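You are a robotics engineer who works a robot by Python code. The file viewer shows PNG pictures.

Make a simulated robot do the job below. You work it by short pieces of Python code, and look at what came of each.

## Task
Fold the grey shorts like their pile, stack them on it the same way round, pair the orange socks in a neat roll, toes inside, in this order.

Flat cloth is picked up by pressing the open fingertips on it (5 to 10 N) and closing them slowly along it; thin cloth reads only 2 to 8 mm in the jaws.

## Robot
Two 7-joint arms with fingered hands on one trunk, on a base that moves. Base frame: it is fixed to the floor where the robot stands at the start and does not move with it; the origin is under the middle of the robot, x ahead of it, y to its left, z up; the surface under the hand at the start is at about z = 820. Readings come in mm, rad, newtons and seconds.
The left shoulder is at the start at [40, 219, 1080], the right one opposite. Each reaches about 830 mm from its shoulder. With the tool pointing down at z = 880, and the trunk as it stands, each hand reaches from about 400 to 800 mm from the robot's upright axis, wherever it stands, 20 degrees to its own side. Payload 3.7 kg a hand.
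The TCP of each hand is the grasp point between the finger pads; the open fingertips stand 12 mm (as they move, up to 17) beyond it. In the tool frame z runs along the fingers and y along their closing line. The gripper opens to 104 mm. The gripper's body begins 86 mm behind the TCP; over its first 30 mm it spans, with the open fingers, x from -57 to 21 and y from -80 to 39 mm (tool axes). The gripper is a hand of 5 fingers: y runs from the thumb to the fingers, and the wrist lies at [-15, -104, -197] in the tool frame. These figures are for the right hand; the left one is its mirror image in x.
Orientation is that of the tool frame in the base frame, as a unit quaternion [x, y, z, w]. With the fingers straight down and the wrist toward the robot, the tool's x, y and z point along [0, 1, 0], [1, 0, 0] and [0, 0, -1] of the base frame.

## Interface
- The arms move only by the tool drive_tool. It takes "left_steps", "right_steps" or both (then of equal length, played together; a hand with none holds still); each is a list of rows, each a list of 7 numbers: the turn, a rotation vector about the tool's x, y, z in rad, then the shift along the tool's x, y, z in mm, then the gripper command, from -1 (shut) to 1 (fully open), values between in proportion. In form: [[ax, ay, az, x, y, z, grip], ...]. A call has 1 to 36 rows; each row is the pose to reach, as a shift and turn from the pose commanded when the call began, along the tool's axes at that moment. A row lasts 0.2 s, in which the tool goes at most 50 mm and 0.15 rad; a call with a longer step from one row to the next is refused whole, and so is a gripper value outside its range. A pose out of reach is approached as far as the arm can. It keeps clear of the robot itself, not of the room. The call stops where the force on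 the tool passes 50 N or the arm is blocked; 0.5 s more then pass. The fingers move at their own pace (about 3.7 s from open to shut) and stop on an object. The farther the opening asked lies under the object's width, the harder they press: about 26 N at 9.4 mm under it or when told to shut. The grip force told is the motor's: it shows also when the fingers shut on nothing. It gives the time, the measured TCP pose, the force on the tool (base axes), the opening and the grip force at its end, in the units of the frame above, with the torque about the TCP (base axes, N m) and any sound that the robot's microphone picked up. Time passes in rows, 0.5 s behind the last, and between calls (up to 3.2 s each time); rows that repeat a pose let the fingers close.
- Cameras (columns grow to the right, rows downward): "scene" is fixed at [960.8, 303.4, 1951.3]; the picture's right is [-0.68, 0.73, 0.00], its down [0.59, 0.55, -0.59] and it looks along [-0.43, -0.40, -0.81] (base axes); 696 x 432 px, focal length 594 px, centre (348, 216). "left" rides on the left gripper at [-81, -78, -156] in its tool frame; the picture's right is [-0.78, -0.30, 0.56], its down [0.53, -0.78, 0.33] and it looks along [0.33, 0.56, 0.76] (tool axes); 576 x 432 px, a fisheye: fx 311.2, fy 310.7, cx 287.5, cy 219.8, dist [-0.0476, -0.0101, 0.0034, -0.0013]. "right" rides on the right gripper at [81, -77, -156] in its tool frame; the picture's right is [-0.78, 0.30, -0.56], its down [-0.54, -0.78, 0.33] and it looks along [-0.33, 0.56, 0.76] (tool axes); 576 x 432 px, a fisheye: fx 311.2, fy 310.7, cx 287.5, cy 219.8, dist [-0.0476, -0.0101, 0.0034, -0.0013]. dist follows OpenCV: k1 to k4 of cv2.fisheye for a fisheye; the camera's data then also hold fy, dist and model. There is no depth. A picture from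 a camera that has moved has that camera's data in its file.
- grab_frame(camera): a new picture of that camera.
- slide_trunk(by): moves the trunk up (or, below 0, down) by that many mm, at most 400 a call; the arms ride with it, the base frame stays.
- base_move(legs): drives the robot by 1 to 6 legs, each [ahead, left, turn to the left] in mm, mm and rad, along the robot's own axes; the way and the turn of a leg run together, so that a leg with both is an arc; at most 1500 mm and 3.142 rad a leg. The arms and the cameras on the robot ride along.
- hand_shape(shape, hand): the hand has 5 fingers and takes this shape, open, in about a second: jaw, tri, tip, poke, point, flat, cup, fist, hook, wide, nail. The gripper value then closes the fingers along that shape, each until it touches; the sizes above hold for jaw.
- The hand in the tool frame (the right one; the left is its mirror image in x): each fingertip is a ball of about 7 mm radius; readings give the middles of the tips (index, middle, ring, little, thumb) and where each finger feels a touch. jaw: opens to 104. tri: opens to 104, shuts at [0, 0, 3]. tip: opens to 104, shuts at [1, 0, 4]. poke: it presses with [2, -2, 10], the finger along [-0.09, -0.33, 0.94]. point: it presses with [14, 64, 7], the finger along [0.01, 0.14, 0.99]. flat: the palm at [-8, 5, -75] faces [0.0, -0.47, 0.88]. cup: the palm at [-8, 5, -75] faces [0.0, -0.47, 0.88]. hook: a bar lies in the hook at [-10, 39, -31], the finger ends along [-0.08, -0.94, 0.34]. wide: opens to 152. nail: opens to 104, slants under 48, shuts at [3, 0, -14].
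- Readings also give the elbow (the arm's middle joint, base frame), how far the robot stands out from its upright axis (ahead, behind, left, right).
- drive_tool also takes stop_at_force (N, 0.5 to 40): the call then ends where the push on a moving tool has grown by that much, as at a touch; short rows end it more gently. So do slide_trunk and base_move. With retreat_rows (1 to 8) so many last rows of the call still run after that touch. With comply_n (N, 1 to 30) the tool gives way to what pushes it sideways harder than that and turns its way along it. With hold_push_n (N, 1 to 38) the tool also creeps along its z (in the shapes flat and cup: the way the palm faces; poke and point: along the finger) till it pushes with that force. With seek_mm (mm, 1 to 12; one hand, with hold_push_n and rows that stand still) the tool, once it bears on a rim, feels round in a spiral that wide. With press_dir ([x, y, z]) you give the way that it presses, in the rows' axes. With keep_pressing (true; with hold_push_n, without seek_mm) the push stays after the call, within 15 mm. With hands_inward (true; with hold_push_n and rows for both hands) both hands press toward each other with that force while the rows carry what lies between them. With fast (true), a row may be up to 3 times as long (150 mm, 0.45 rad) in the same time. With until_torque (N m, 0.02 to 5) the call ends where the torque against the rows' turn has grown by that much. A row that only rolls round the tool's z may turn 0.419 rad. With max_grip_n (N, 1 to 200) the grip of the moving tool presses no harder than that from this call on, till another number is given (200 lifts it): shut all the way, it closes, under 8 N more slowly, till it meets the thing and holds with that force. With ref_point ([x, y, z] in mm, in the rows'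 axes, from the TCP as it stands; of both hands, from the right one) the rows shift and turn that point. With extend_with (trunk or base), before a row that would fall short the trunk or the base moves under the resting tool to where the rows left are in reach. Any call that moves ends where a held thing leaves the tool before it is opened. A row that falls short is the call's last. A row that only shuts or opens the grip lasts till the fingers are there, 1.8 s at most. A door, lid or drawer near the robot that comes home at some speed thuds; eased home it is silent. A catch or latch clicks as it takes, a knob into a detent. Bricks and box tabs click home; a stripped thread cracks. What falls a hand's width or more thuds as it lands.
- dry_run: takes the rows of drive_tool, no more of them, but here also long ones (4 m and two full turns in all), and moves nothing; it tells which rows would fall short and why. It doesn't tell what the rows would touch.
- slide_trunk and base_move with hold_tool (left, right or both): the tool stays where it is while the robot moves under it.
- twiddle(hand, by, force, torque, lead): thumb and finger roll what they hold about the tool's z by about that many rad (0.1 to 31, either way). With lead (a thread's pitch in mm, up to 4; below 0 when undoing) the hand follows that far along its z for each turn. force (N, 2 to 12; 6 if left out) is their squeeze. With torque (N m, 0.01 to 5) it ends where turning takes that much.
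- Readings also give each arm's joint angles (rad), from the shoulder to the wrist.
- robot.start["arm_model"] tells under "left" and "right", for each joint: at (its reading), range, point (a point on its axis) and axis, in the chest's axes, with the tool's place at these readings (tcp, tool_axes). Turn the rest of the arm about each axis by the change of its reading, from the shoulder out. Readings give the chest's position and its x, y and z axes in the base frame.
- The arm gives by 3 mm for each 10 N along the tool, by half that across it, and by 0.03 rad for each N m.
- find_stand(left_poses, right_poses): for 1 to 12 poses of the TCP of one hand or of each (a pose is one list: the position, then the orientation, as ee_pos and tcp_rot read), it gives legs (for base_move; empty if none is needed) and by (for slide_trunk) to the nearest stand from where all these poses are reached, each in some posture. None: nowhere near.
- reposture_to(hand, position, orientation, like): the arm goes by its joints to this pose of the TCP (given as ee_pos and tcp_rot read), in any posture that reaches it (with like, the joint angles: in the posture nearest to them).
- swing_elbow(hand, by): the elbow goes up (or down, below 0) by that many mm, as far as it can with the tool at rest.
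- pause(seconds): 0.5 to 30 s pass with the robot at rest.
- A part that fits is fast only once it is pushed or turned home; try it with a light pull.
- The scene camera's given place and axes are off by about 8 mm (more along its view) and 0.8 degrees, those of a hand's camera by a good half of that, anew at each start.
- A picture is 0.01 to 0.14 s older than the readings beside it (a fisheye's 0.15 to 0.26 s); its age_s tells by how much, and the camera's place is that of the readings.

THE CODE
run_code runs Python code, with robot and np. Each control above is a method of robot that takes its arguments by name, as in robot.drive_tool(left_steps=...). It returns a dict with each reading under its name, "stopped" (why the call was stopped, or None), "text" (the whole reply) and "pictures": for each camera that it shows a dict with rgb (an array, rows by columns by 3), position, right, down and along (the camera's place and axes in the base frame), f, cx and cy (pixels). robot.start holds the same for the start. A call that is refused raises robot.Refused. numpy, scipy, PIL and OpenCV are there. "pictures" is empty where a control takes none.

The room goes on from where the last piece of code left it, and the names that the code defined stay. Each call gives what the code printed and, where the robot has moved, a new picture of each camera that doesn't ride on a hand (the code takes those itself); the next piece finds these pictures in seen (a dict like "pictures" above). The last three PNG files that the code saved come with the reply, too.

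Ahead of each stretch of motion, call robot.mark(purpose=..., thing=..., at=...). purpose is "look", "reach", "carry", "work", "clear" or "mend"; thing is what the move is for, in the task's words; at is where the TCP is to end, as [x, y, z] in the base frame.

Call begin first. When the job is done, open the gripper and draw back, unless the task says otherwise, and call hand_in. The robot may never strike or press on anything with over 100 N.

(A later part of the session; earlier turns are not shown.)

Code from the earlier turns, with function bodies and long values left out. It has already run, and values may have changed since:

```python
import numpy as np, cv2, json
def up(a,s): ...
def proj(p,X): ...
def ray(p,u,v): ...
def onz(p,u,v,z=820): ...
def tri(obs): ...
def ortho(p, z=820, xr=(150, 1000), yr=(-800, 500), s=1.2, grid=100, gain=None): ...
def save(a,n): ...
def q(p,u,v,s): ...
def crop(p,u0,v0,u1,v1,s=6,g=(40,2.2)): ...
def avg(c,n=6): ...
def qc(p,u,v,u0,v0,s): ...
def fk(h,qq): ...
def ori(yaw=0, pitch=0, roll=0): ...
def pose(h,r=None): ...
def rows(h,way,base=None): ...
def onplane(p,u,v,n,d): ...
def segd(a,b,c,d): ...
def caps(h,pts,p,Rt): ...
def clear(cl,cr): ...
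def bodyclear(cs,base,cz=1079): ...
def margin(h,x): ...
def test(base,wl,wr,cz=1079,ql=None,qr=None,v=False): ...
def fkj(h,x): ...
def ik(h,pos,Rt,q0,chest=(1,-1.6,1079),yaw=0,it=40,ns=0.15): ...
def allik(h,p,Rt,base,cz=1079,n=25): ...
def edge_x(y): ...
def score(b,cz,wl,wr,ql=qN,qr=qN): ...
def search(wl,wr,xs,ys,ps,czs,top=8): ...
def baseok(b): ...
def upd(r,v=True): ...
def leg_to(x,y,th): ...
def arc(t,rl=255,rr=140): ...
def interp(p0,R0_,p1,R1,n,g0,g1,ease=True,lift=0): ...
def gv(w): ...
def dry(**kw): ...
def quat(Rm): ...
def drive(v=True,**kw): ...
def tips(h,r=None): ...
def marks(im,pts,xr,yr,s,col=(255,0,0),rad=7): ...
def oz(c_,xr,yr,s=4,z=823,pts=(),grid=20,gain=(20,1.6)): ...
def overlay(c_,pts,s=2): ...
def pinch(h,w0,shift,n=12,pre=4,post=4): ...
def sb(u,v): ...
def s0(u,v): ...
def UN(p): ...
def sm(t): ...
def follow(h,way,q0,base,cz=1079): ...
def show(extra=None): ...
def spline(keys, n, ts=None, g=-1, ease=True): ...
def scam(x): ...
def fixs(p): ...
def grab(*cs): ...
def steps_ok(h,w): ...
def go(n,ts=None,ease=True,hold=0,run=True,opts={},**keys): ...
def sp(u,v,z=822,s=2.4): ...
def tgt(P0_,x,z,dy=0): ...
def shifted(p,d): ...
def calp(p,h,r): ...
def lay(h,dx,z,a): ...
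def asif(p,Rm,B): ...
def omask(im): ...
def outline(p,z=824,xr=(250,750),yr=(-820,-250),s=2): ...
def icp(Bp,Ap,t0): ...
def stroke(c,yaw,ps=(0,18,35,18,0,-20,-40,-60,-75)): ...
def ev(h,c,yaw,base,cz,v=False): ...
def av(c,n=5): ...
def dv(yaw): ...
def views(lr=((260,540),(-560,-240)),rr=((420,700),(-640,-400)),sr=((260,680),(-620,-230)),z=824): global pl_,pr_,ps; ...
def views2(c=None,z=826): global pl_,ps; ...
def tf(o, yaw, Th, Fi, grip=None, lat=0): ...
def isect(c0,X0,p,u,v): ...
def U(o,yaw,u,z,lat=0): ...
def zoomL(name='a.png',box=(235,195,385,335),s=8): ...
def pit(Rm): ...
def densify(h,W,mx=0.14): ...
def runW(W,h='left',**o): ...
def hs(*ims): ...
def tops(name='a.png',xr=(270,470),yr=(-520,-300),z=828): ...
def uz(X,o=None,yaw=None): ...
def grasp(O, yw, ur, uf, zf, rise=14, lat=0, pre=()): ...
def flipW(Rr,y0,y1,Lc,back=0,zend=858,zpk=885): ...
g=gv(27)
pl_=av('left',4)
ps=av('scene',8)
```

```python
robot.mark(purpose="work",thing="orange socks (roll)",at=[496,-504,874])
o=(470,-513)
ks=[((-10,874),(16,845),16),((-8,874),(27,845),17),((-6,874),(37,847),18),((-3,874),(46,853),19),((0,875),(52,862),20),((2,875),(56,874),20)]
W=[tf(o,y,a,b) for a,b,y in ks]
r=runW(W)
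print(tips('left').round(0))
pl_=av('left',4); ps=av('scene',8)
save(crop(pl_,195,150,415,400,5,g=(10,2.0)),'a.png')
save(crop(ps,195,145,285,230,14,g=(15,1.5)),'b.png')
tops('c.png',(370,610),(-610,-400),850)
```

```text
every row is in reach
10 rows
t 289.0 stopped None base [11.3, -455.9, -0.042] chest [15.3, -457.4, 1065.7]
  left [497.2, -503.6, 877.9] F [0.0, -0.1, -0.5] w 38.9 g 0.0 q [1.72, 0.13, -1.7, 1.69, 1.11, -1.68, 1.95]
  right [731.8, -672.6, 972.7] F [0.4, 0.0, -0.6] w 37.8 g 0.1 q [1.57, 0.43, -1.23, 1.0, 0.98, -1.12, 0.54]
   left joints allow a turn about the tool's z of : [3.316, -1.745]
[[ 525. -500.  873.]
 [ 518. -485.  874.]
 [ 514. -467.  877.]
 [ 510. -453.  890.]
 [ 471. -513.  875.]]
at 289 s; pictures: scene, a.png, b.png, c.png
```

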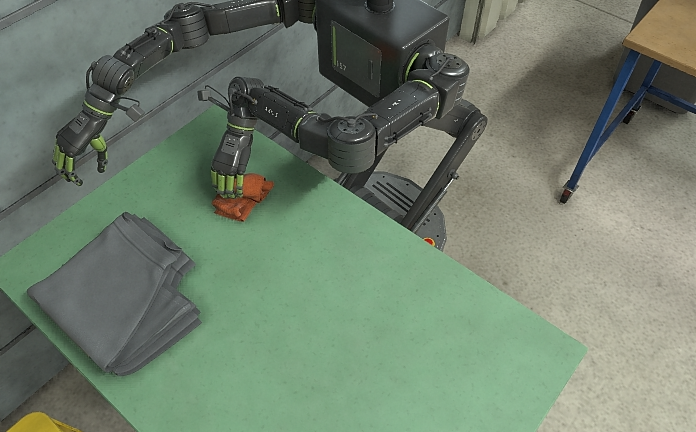

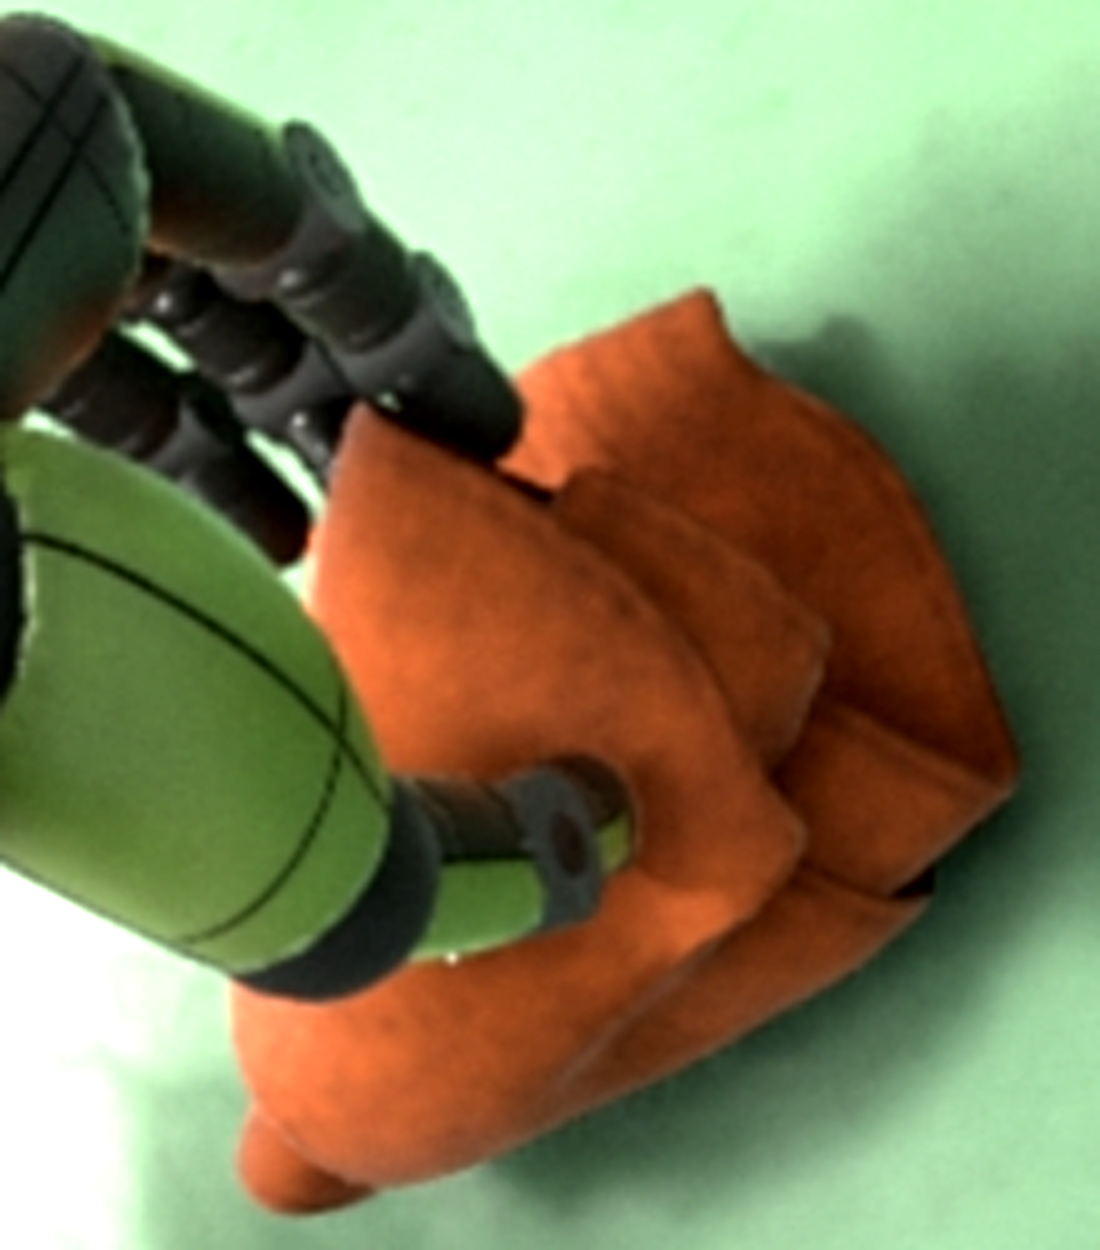

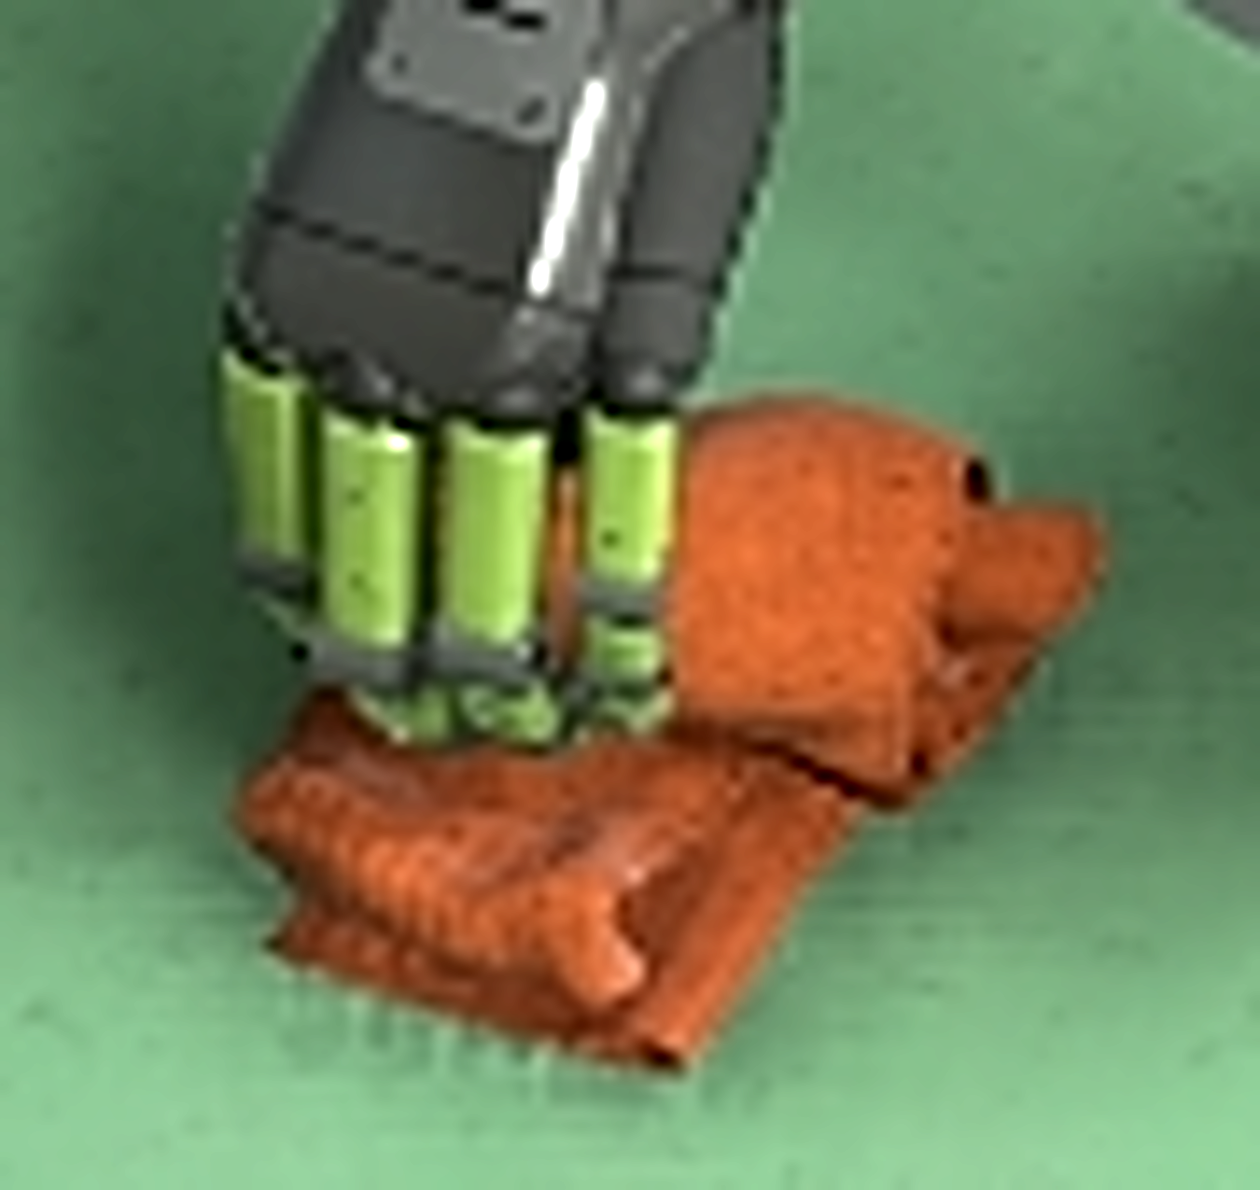

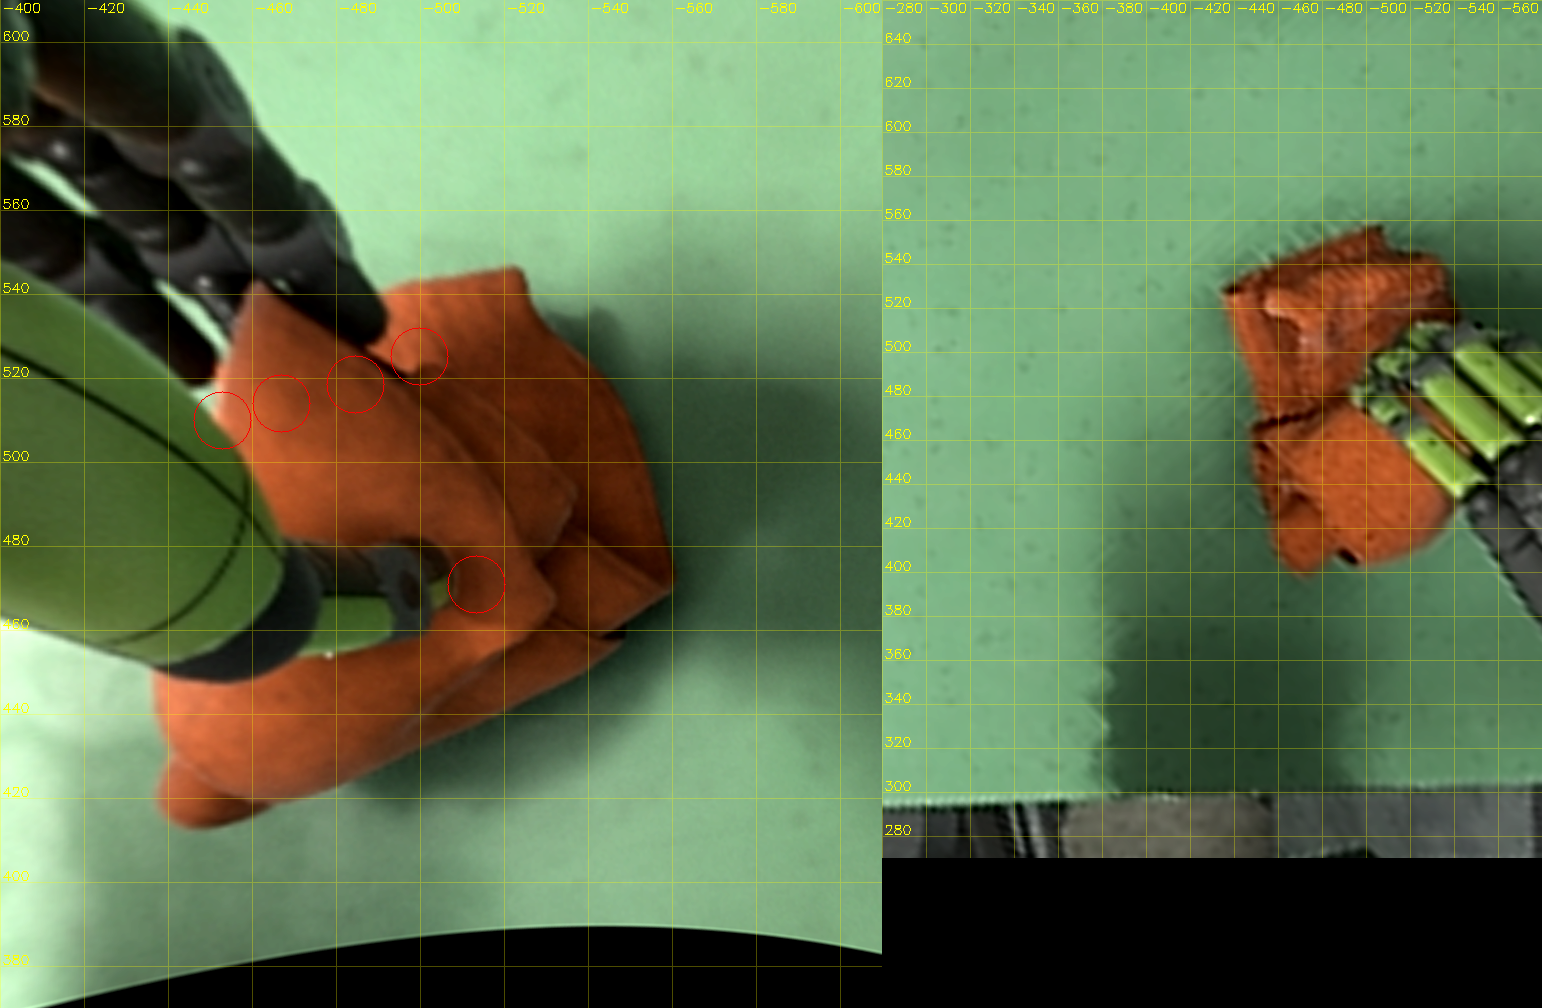

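```python
def L_(u,v): return qc(pl_,u,v,195,150,5)
def S_(u,v): return qc(ps,u,v,195,145,14)
yw2=22
def rep(n,X): print(n,np.round(X),uz(X,(470,-513),yw2))
print(pl_['position'])
for n,(u,v),zs in [('B bottom outer corner',(1015,770),(828,838)),('A bottom outer corner',(930,900),(825,835)),('A top outer',(800,835),(870,880)),('B top outer',(830,650),(860,872)),('loop tip',(360,402),(880,895)),('B loop',(590,470),(865,880)),('inner fold',(250,1170),(850,865)),('B cuff outer',(705,290),(835,848)),('B edge',(880,450),(828,838)),('rear mid',(600,1100),(835,850))]:
    for z in zs: rep(n,onz(*L_(u,v),z))
print()
for n,(u,v),zs in [('A cuff inner',(685,1070),(822,)),('A cuff outer',(268,945),(822,)),('B cuff inner',(610,1000),(828,)),('B cuff outer',(240,810),(835,848)),('inner front',(900,805),(830,840)),('inner fold',(1100,530),(850,865)),('A inner top',(975,470),(865,880)),('A edge',(855,810),(823,))]:
    for z in zs: rep(n,onz(*S_(u,v),z))
X,e=tri([L_(245,1175),S_(1100,535)]); rep('inner fold tri',X); print(e)
X,e=tri([L_(705,290),S_(240,810)]); rep('B cuff outer tri',X); print(e)
X,e=tri([L_(290,1145),S_(975,480)]); rep('A inner rear tri',X); print(e)
for t in tips('left'): rep('tip',t)
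```

```text
[ 448.86007893 -603.94044629 1034.79919567]
B bottom outer corner [ 475. -555.  828.] [-11.6 -40.7 828. ]
B bottom outer corner [ 473. -557.  838.] [-13.6 -42.4 838. ]
A bottom outer corner [ 458. -541.  825.] [-21.2 -21.3 825. ]
A bottom outer corner [ 458. -544.  835.] [-22.8 -24.  835. ]
A top outer [ 465. -539.  870.] [-14.1 -22.7 870. ]
A top outer [ 464. -543.  880.] [-16.5 -26.  880. ]
B top outer [ 489. -541.  860.] [  6.9 -32.8 860. ]
B top outer [ 486. -545.  872.] [  2.7 -35.8 872. ]
loop tip [ 528. -485.  880.] [ 64.3   4.7 880. ]
loop tip [ 520. -496.  895.] [ 52.9  -3.2 895. ]
B loop [ 517. -511.  865.] [ 44.1 -16.  865. ]
B loop [ 511. -519.  880.] [ 35.4 -21.3 880. ]
inner fold [ 419. -440.  850.] [-19.7  86.5 850. ]
inner fold [ 422. -453.  865.] [-22.5  73.3 865. ]
B cuff outer [ 554. -517.  835.] [ 76.3 -34.9 835. ]
B cuff outer [ 547. -522.  848.] [ 67.8 -37.6 848. ]
B edge [ 524. -540.  828.] [ 40.3 -45.2 828. ]
B edge [ 521. -543.  838.] [ 35.7 -46.7 838. ]
rear mid [ 432. -493.  835.] [-27.8  32.3 835. ]
rear mid [ 433. -502.  850.] [-29.7  24.2 850. ]

A cuff inner [ 526. -437.  822.] [ 80.2  49.5 822. ]
A cuff outer [ 556. -509.  822.] [ 80.9 -28.6 822. ]
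B cuff inner [ 527. -453.  828.] [ 75.  34. 828.]
B cuff outer [ 545. -525.  835.] [ 64.8 -39.6 835. ]
B cuff outer [ 550. -516.  848.] [ 72.8 -32.7 848. ]
inner front [ 467. -446.  830.] [ 22.2  63.1 830. ]
inner front [ 471. -440.  840.] [ 28.7  67.6 840. ]
inner fold [ 412. -451.  850.] [-30.6  78.9 850. ]
inner fold [ 420. -441.  865.] [-19.9  85.5 865. ]
A inner top [ 425. -467.  865.] [-24.7  60.  865. ]
A inner top [ 432. -456.  880.] [-14.   66.9 880. ]
A edge [ 470. -456.  823.] [ 21.2  53.2 823. ]
inner fold tri [ 418. -445.  858.] [-22.6  82.2 857.7]
[1.4545760784909856, 1.4545760784908928]
B cuff outer tri [ 549. -520.  843.] [ 70.3 -35.9 843.4]
[0.861816154274764, 0.8618161542747087]
A inner rear tri [ 427. -463.  868.] [-21.3  62.2 867.5]
[0.3985090132131047, 0.3985090132132276]
tip [ 525. -500.  873.] [ 56.1  -8.5 873.3]
tip [ 518. -485.  874.] [ 55.4   8.2 873.7]
tip [ 514. -467.  877.] [ 57.8  26.1 877.4]
tip [ 510. -453.  890.] [ 59.4  40.8 890. ]
tip [ 471. -513.  875.] [  0.6  -0.8 875. ]
at 289 s; pictures: none, as the robot has not moved
```

```python
O2=(470,-513)
def t3(Th,Fi,grip=None,o=O2,yaw=22,roll=0):
    A=U(o,yaw,Th[0],Th[2],Th[1]); B=U(o,yaw,Fi[0],Fi[2],Fi[1]); D=B-A
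    yw_=np.degrees(np.arctan2(D[1],D[0])); h=np.hypot(D[0],D[1]); pit=np.degrees(np.arctan2(D[2]+1.0,h))
    Rm=ori(yw_,pit,roll); p=(A+B)/2-Rm@np.array([0,0,3.5])
    return (p,Rm,min(1.0,gv(max(0,np.linalg.norm(D)-14))) if grip is None else grip)
def look3():
    global pl_,ps
    pl_=av('left',4); ps=av('scene',8)
    save(crop(pl_,195,150,415,400,5,g=(10,2.0)),'a.png')
    save(crop(ps,190,150,280,235,14,g=(15,1.5)),'b.png')
    tops('c.png',(390,630),(-590,-380),850)
    for t in tips('left'): print(uz(t,O2,22),end=' ')
def S_(u,v): return qc(ps,u,v,190,150,14)
W=[t3((1,-1,875),(63,-1,874)),t3((1,-1,875),(70,0,881)),t3((1,0,875),(70,1,892))]
r=runW(W)
look3()
```

```text
every row is in reach
6 rows
t 290.7 stopped None base [11.3, -455.9, -0.042] chest [15.3, -457.5, 1065.7]
  left [502.0, -499.7, 886.7] F [-0.4, 0.2, -0.4] w 56.7 g 0.1 q [1.76, 0.04, -1.8, 1.75, 0.95, -1.81, 2.11]
  right [731.8, -672.4, 972.7] F [0.0, -0.2, -0.7] w 37.8 g 0.1 q [1.57, 0.43, -1.23, 1.0, 0.98, -1.12, 0.54]
   left joints allow a turn about the tool's z of : [4.538, -1.222]
[ 69.3  -5.8 892. ] [ 69.4  11.6 891.9] [ 69.3  28.9 895.5] [ 67.2  44.  908. ] [  0.8  -0.3 874.9]
at 291 s; pictures: scene, a.png, b.png, c.png
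```

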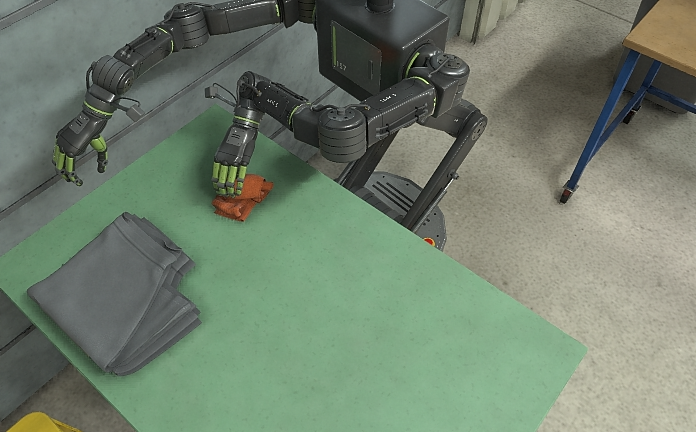

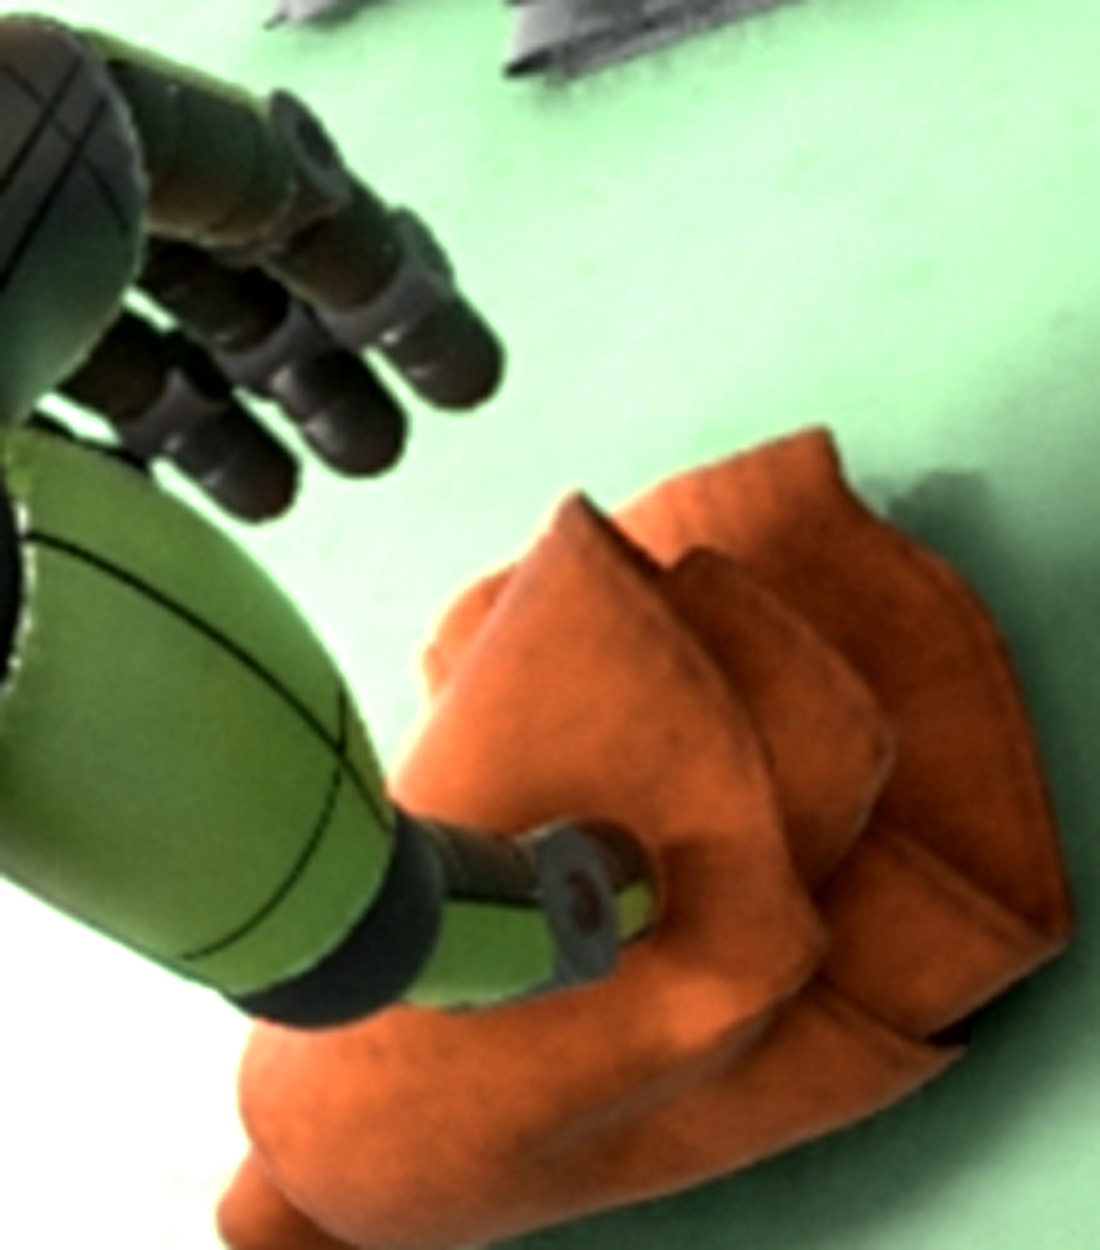

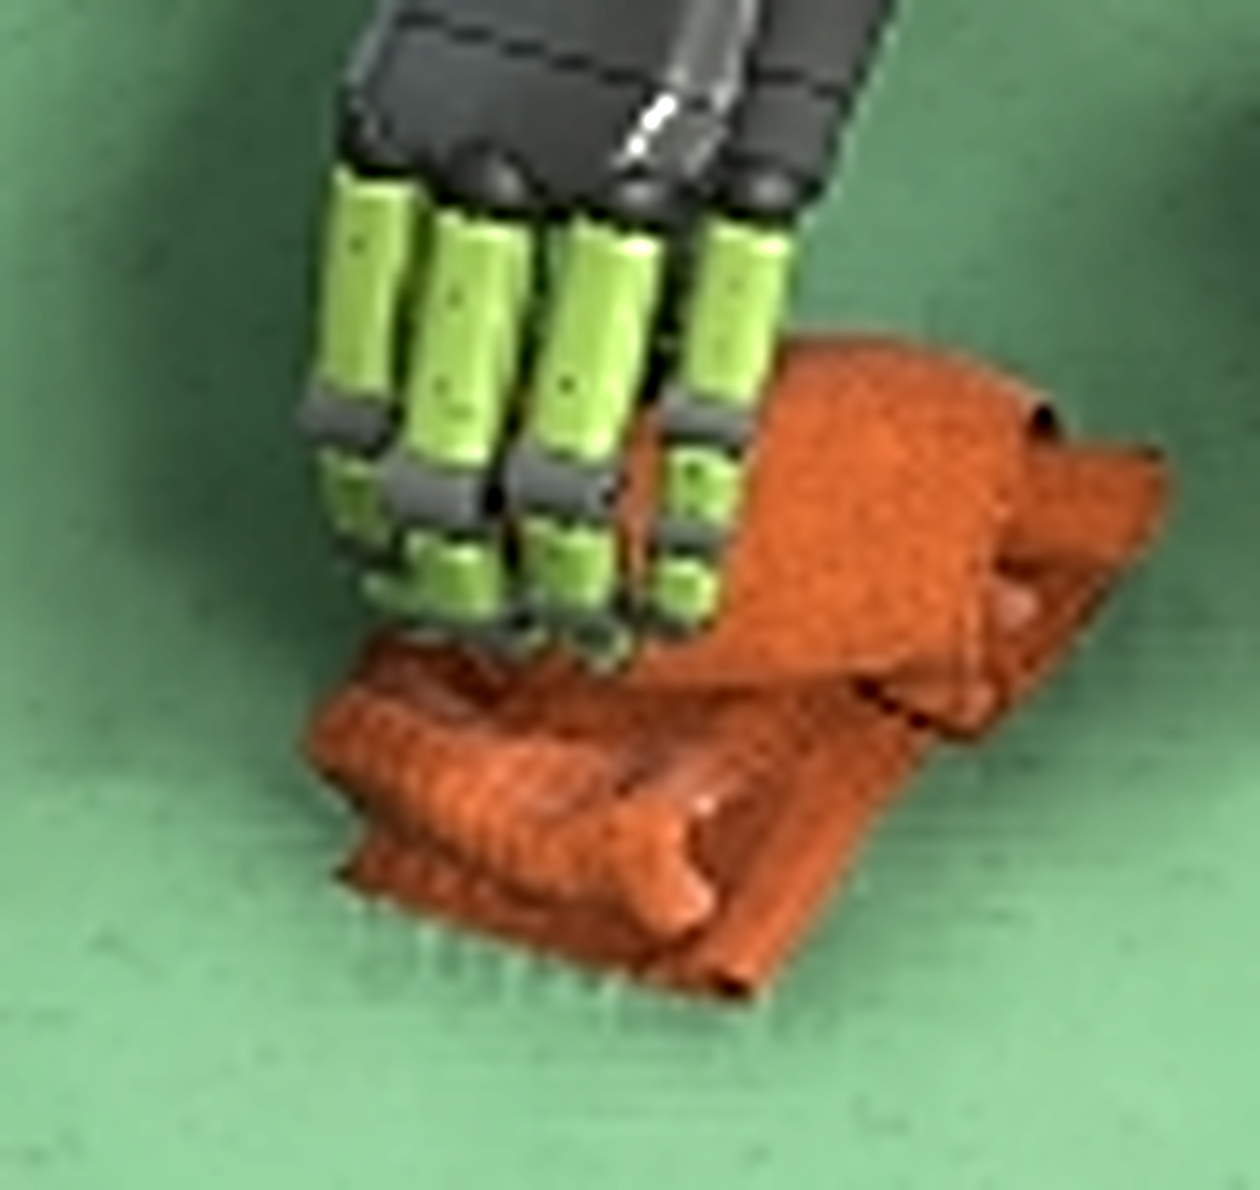

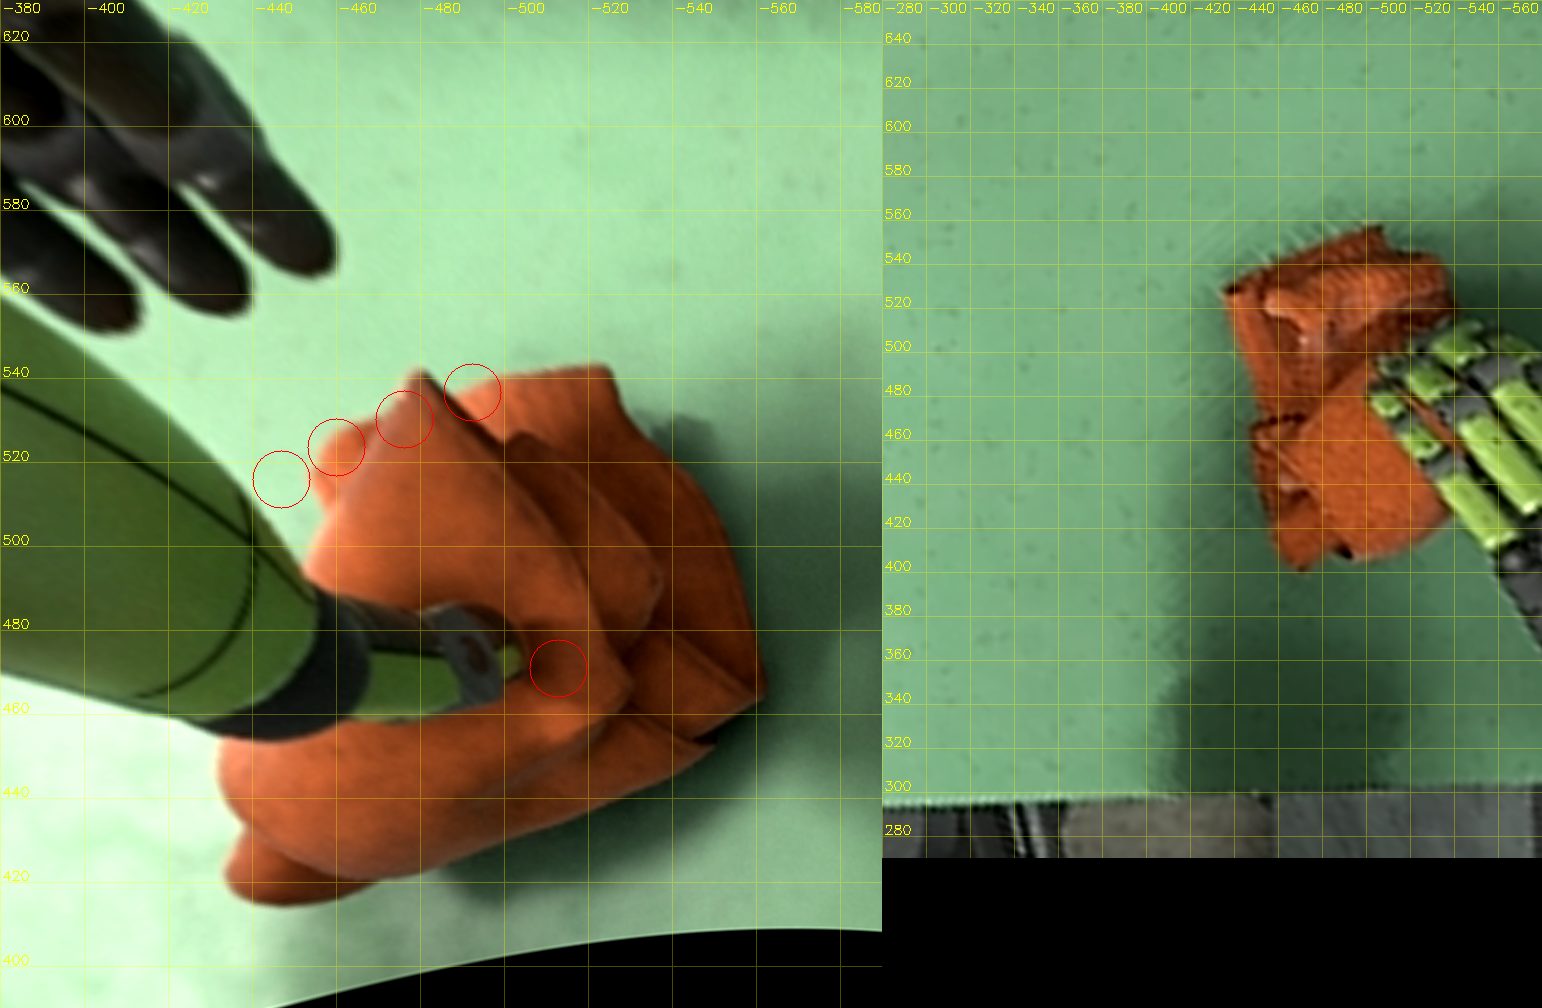

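```python
robot.mark(purpose="work",thing="orange socks (tuck the heel flap)",at=[465,-498,848])
ks=[((1,0,876),(57,1,893)),((1,1,877),(46,2,888)),((0,3,882),(45,3,869)),((-6,8,889),(43,4,854)),((-22,16,888),(41,5,849)),((-38,22,874),(40,6,848)),((-43,24,853),(39,6,847)),((-39,24,842),(38,6,847))]
r=runW([t3(a,b) for a,b in ks])
look3()
```

```text
every row is in reach
19 rows
t 295.0 stopped None base [11.3, -455.9, -0.042] chest [15.3, -457.1, 1064.7]
  left [463.3, -499.5, 849.0] F [-0.2, -0.3, 1.0] w 64.8 g 0.1 q [1.67, 0.18, -1.75, 1.91, 0.94, -1.65, 1.96]
  right [731.7, -672.4, 973.0] F [0.3, 0.1, -0.6] w 37.8 g 0.0 q [1.57, 0.43, -1.23, 1.0, 0.99, -1.13, 0.54]
   left joints allow a turn about the tool's z of : [4.363, -1.396]
[ 36.6   0.3 847.3] [ 40.3  16.7 847.8] [ 44.   33.2 851.7] [ 48.6  47.1 864. ] [-40.3  24.3 843.8]
at 295 s; pictures: scene, a.png, b.png, c.png
```

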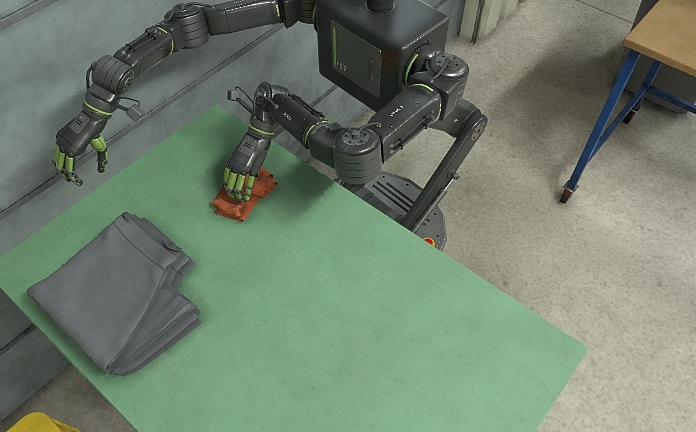

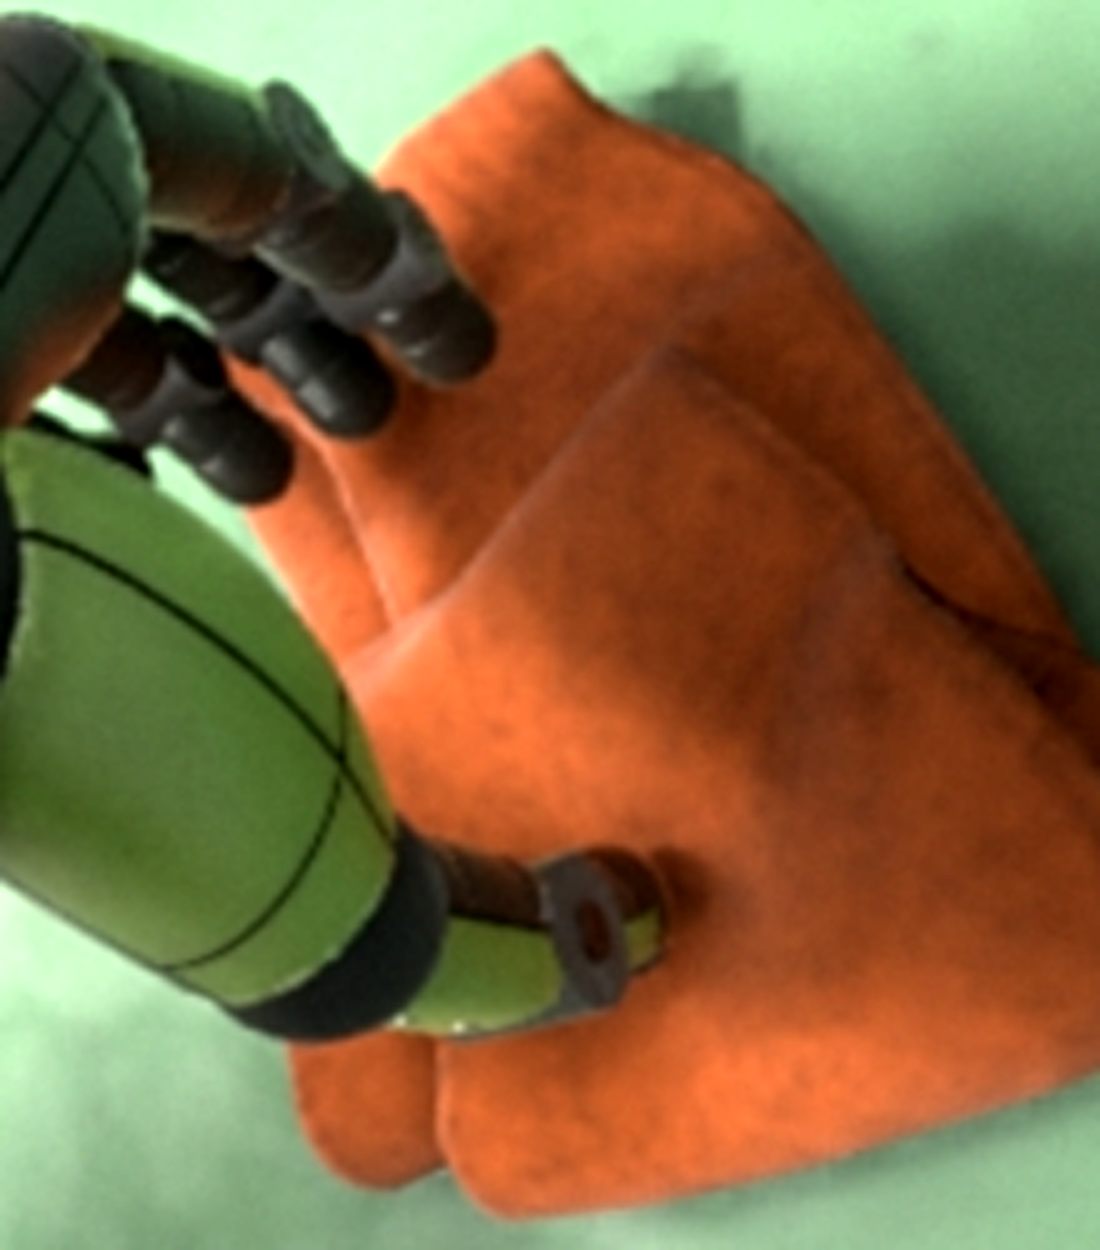

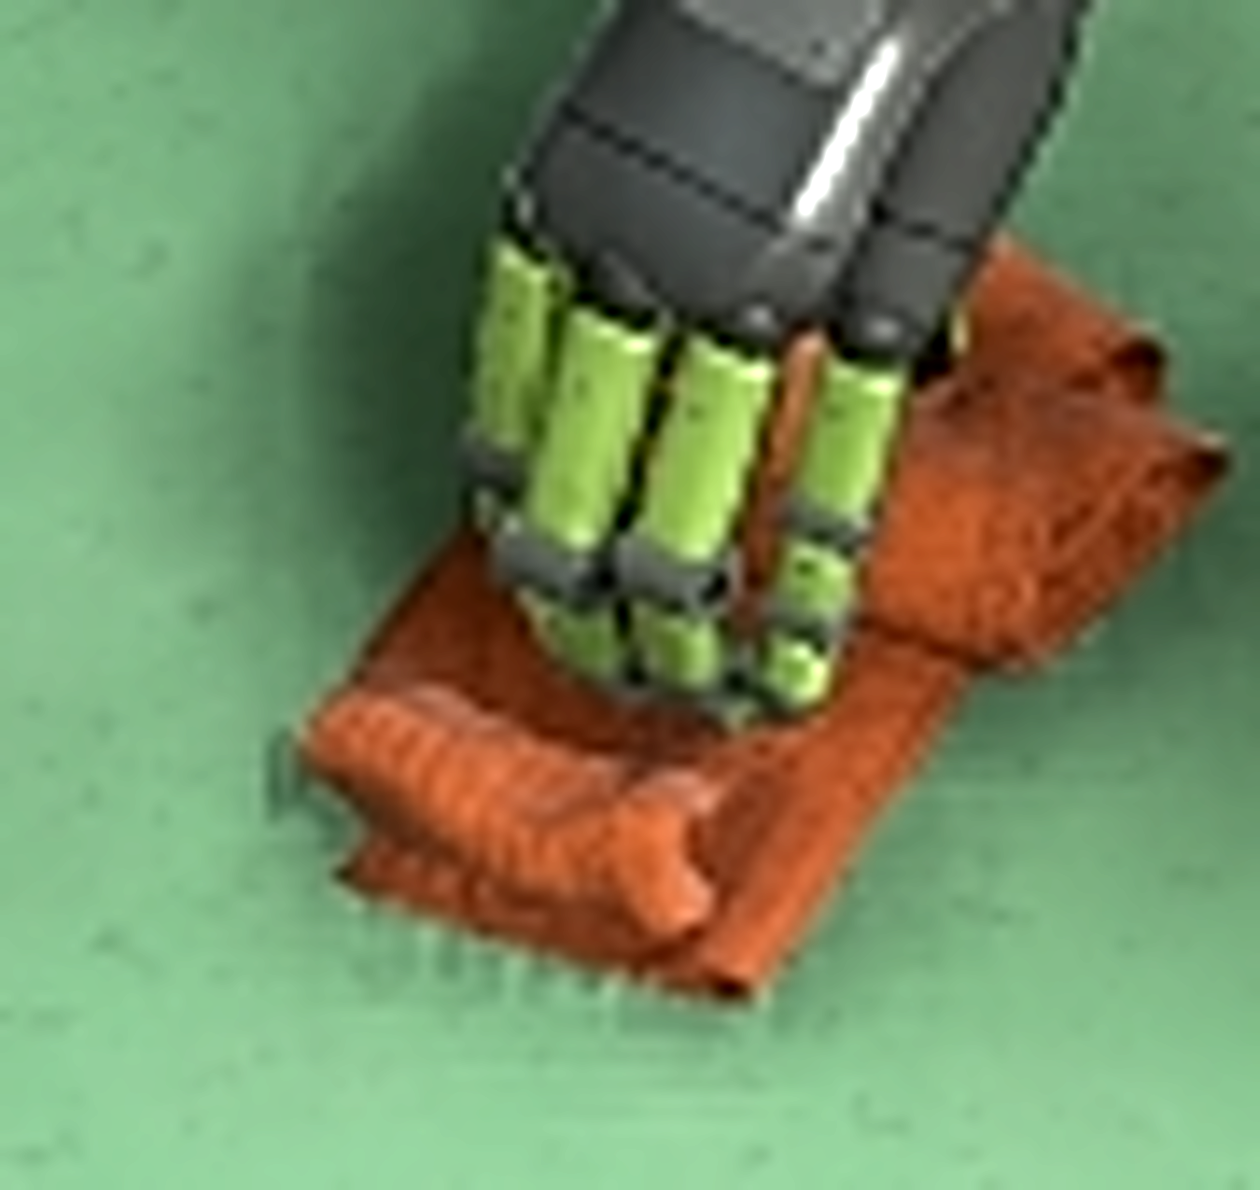

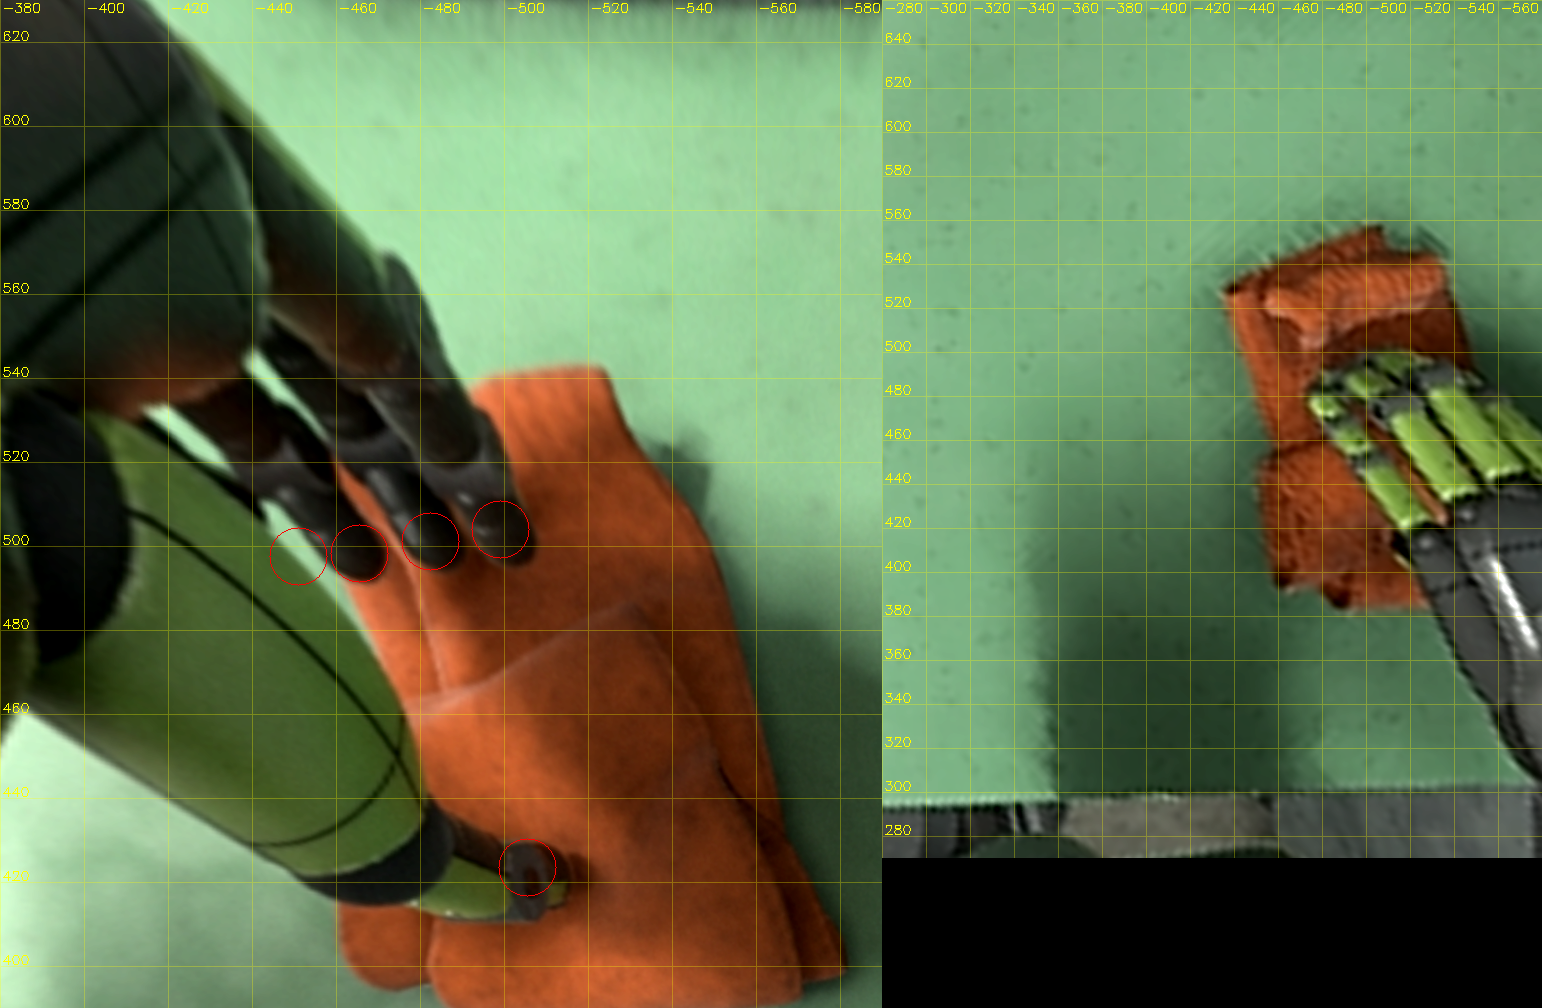

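```python
robot.mark(purpose="mend",thing="orange socks (re-grip for a full half turn)",at=[402,-518,866])
ks=[((-40,24,860),(38,6,860)),((-43,24,876),(35,7,877)),((-70,23,876),(6,10,880)),((-98,22,864),(-26,13,878)),((-102,22,852),(-33,14,873))]
r=runW([t3(a,b) for a,b in ks])
def look4():
    global pl_,ps
    pl_=av('left',4); ps=av('scene',8)
    save(crop(pl_,195,130,435,400,4,g=(10,2.0)),'a.png')
    save(crop(ps,190,150,280,235,14,g=(15,1.5)),'b.png')
    tops('c.png',(350,590),(-600,-390),845)
    for t in tips('left'): print(uz(t,O2,22),end=' ')
def L_(u,v): return qc(pl_,u,v,195,130,4)
look4()
```

```text
every row is in reach
6 rows
t 296.7 stopped None base [11.3, -455.9, -0.042] chest [15.2, -457.6, 1067.0]
  left [400.4, -521.2, 865.0] F [0.3, 0.1, -0.1] w 58.3 g 0.0 q [1.74, -0.1, -1.83, 2.02, 0.96, -1.97, 2.37]
  right [732.0, -672.3, 972.6] F [0.3, 0.1, -0.6] w 37.8 g 0.1 q [1.57, 0.43, -1.23, 1.0, 0.98, -1.12, 0.54]
   left joints allow a turn about the tool's z of : [1.745, -0.698]
[-33.4   8.8 872.5] [-29.9  25.8 872.6] [-29.6  42.8 876.8] [-29.2  56.5 888.8] [-102.4   22.4  851.6]
at 297 s; pictures: scene, a.png, b.png, c.png
```

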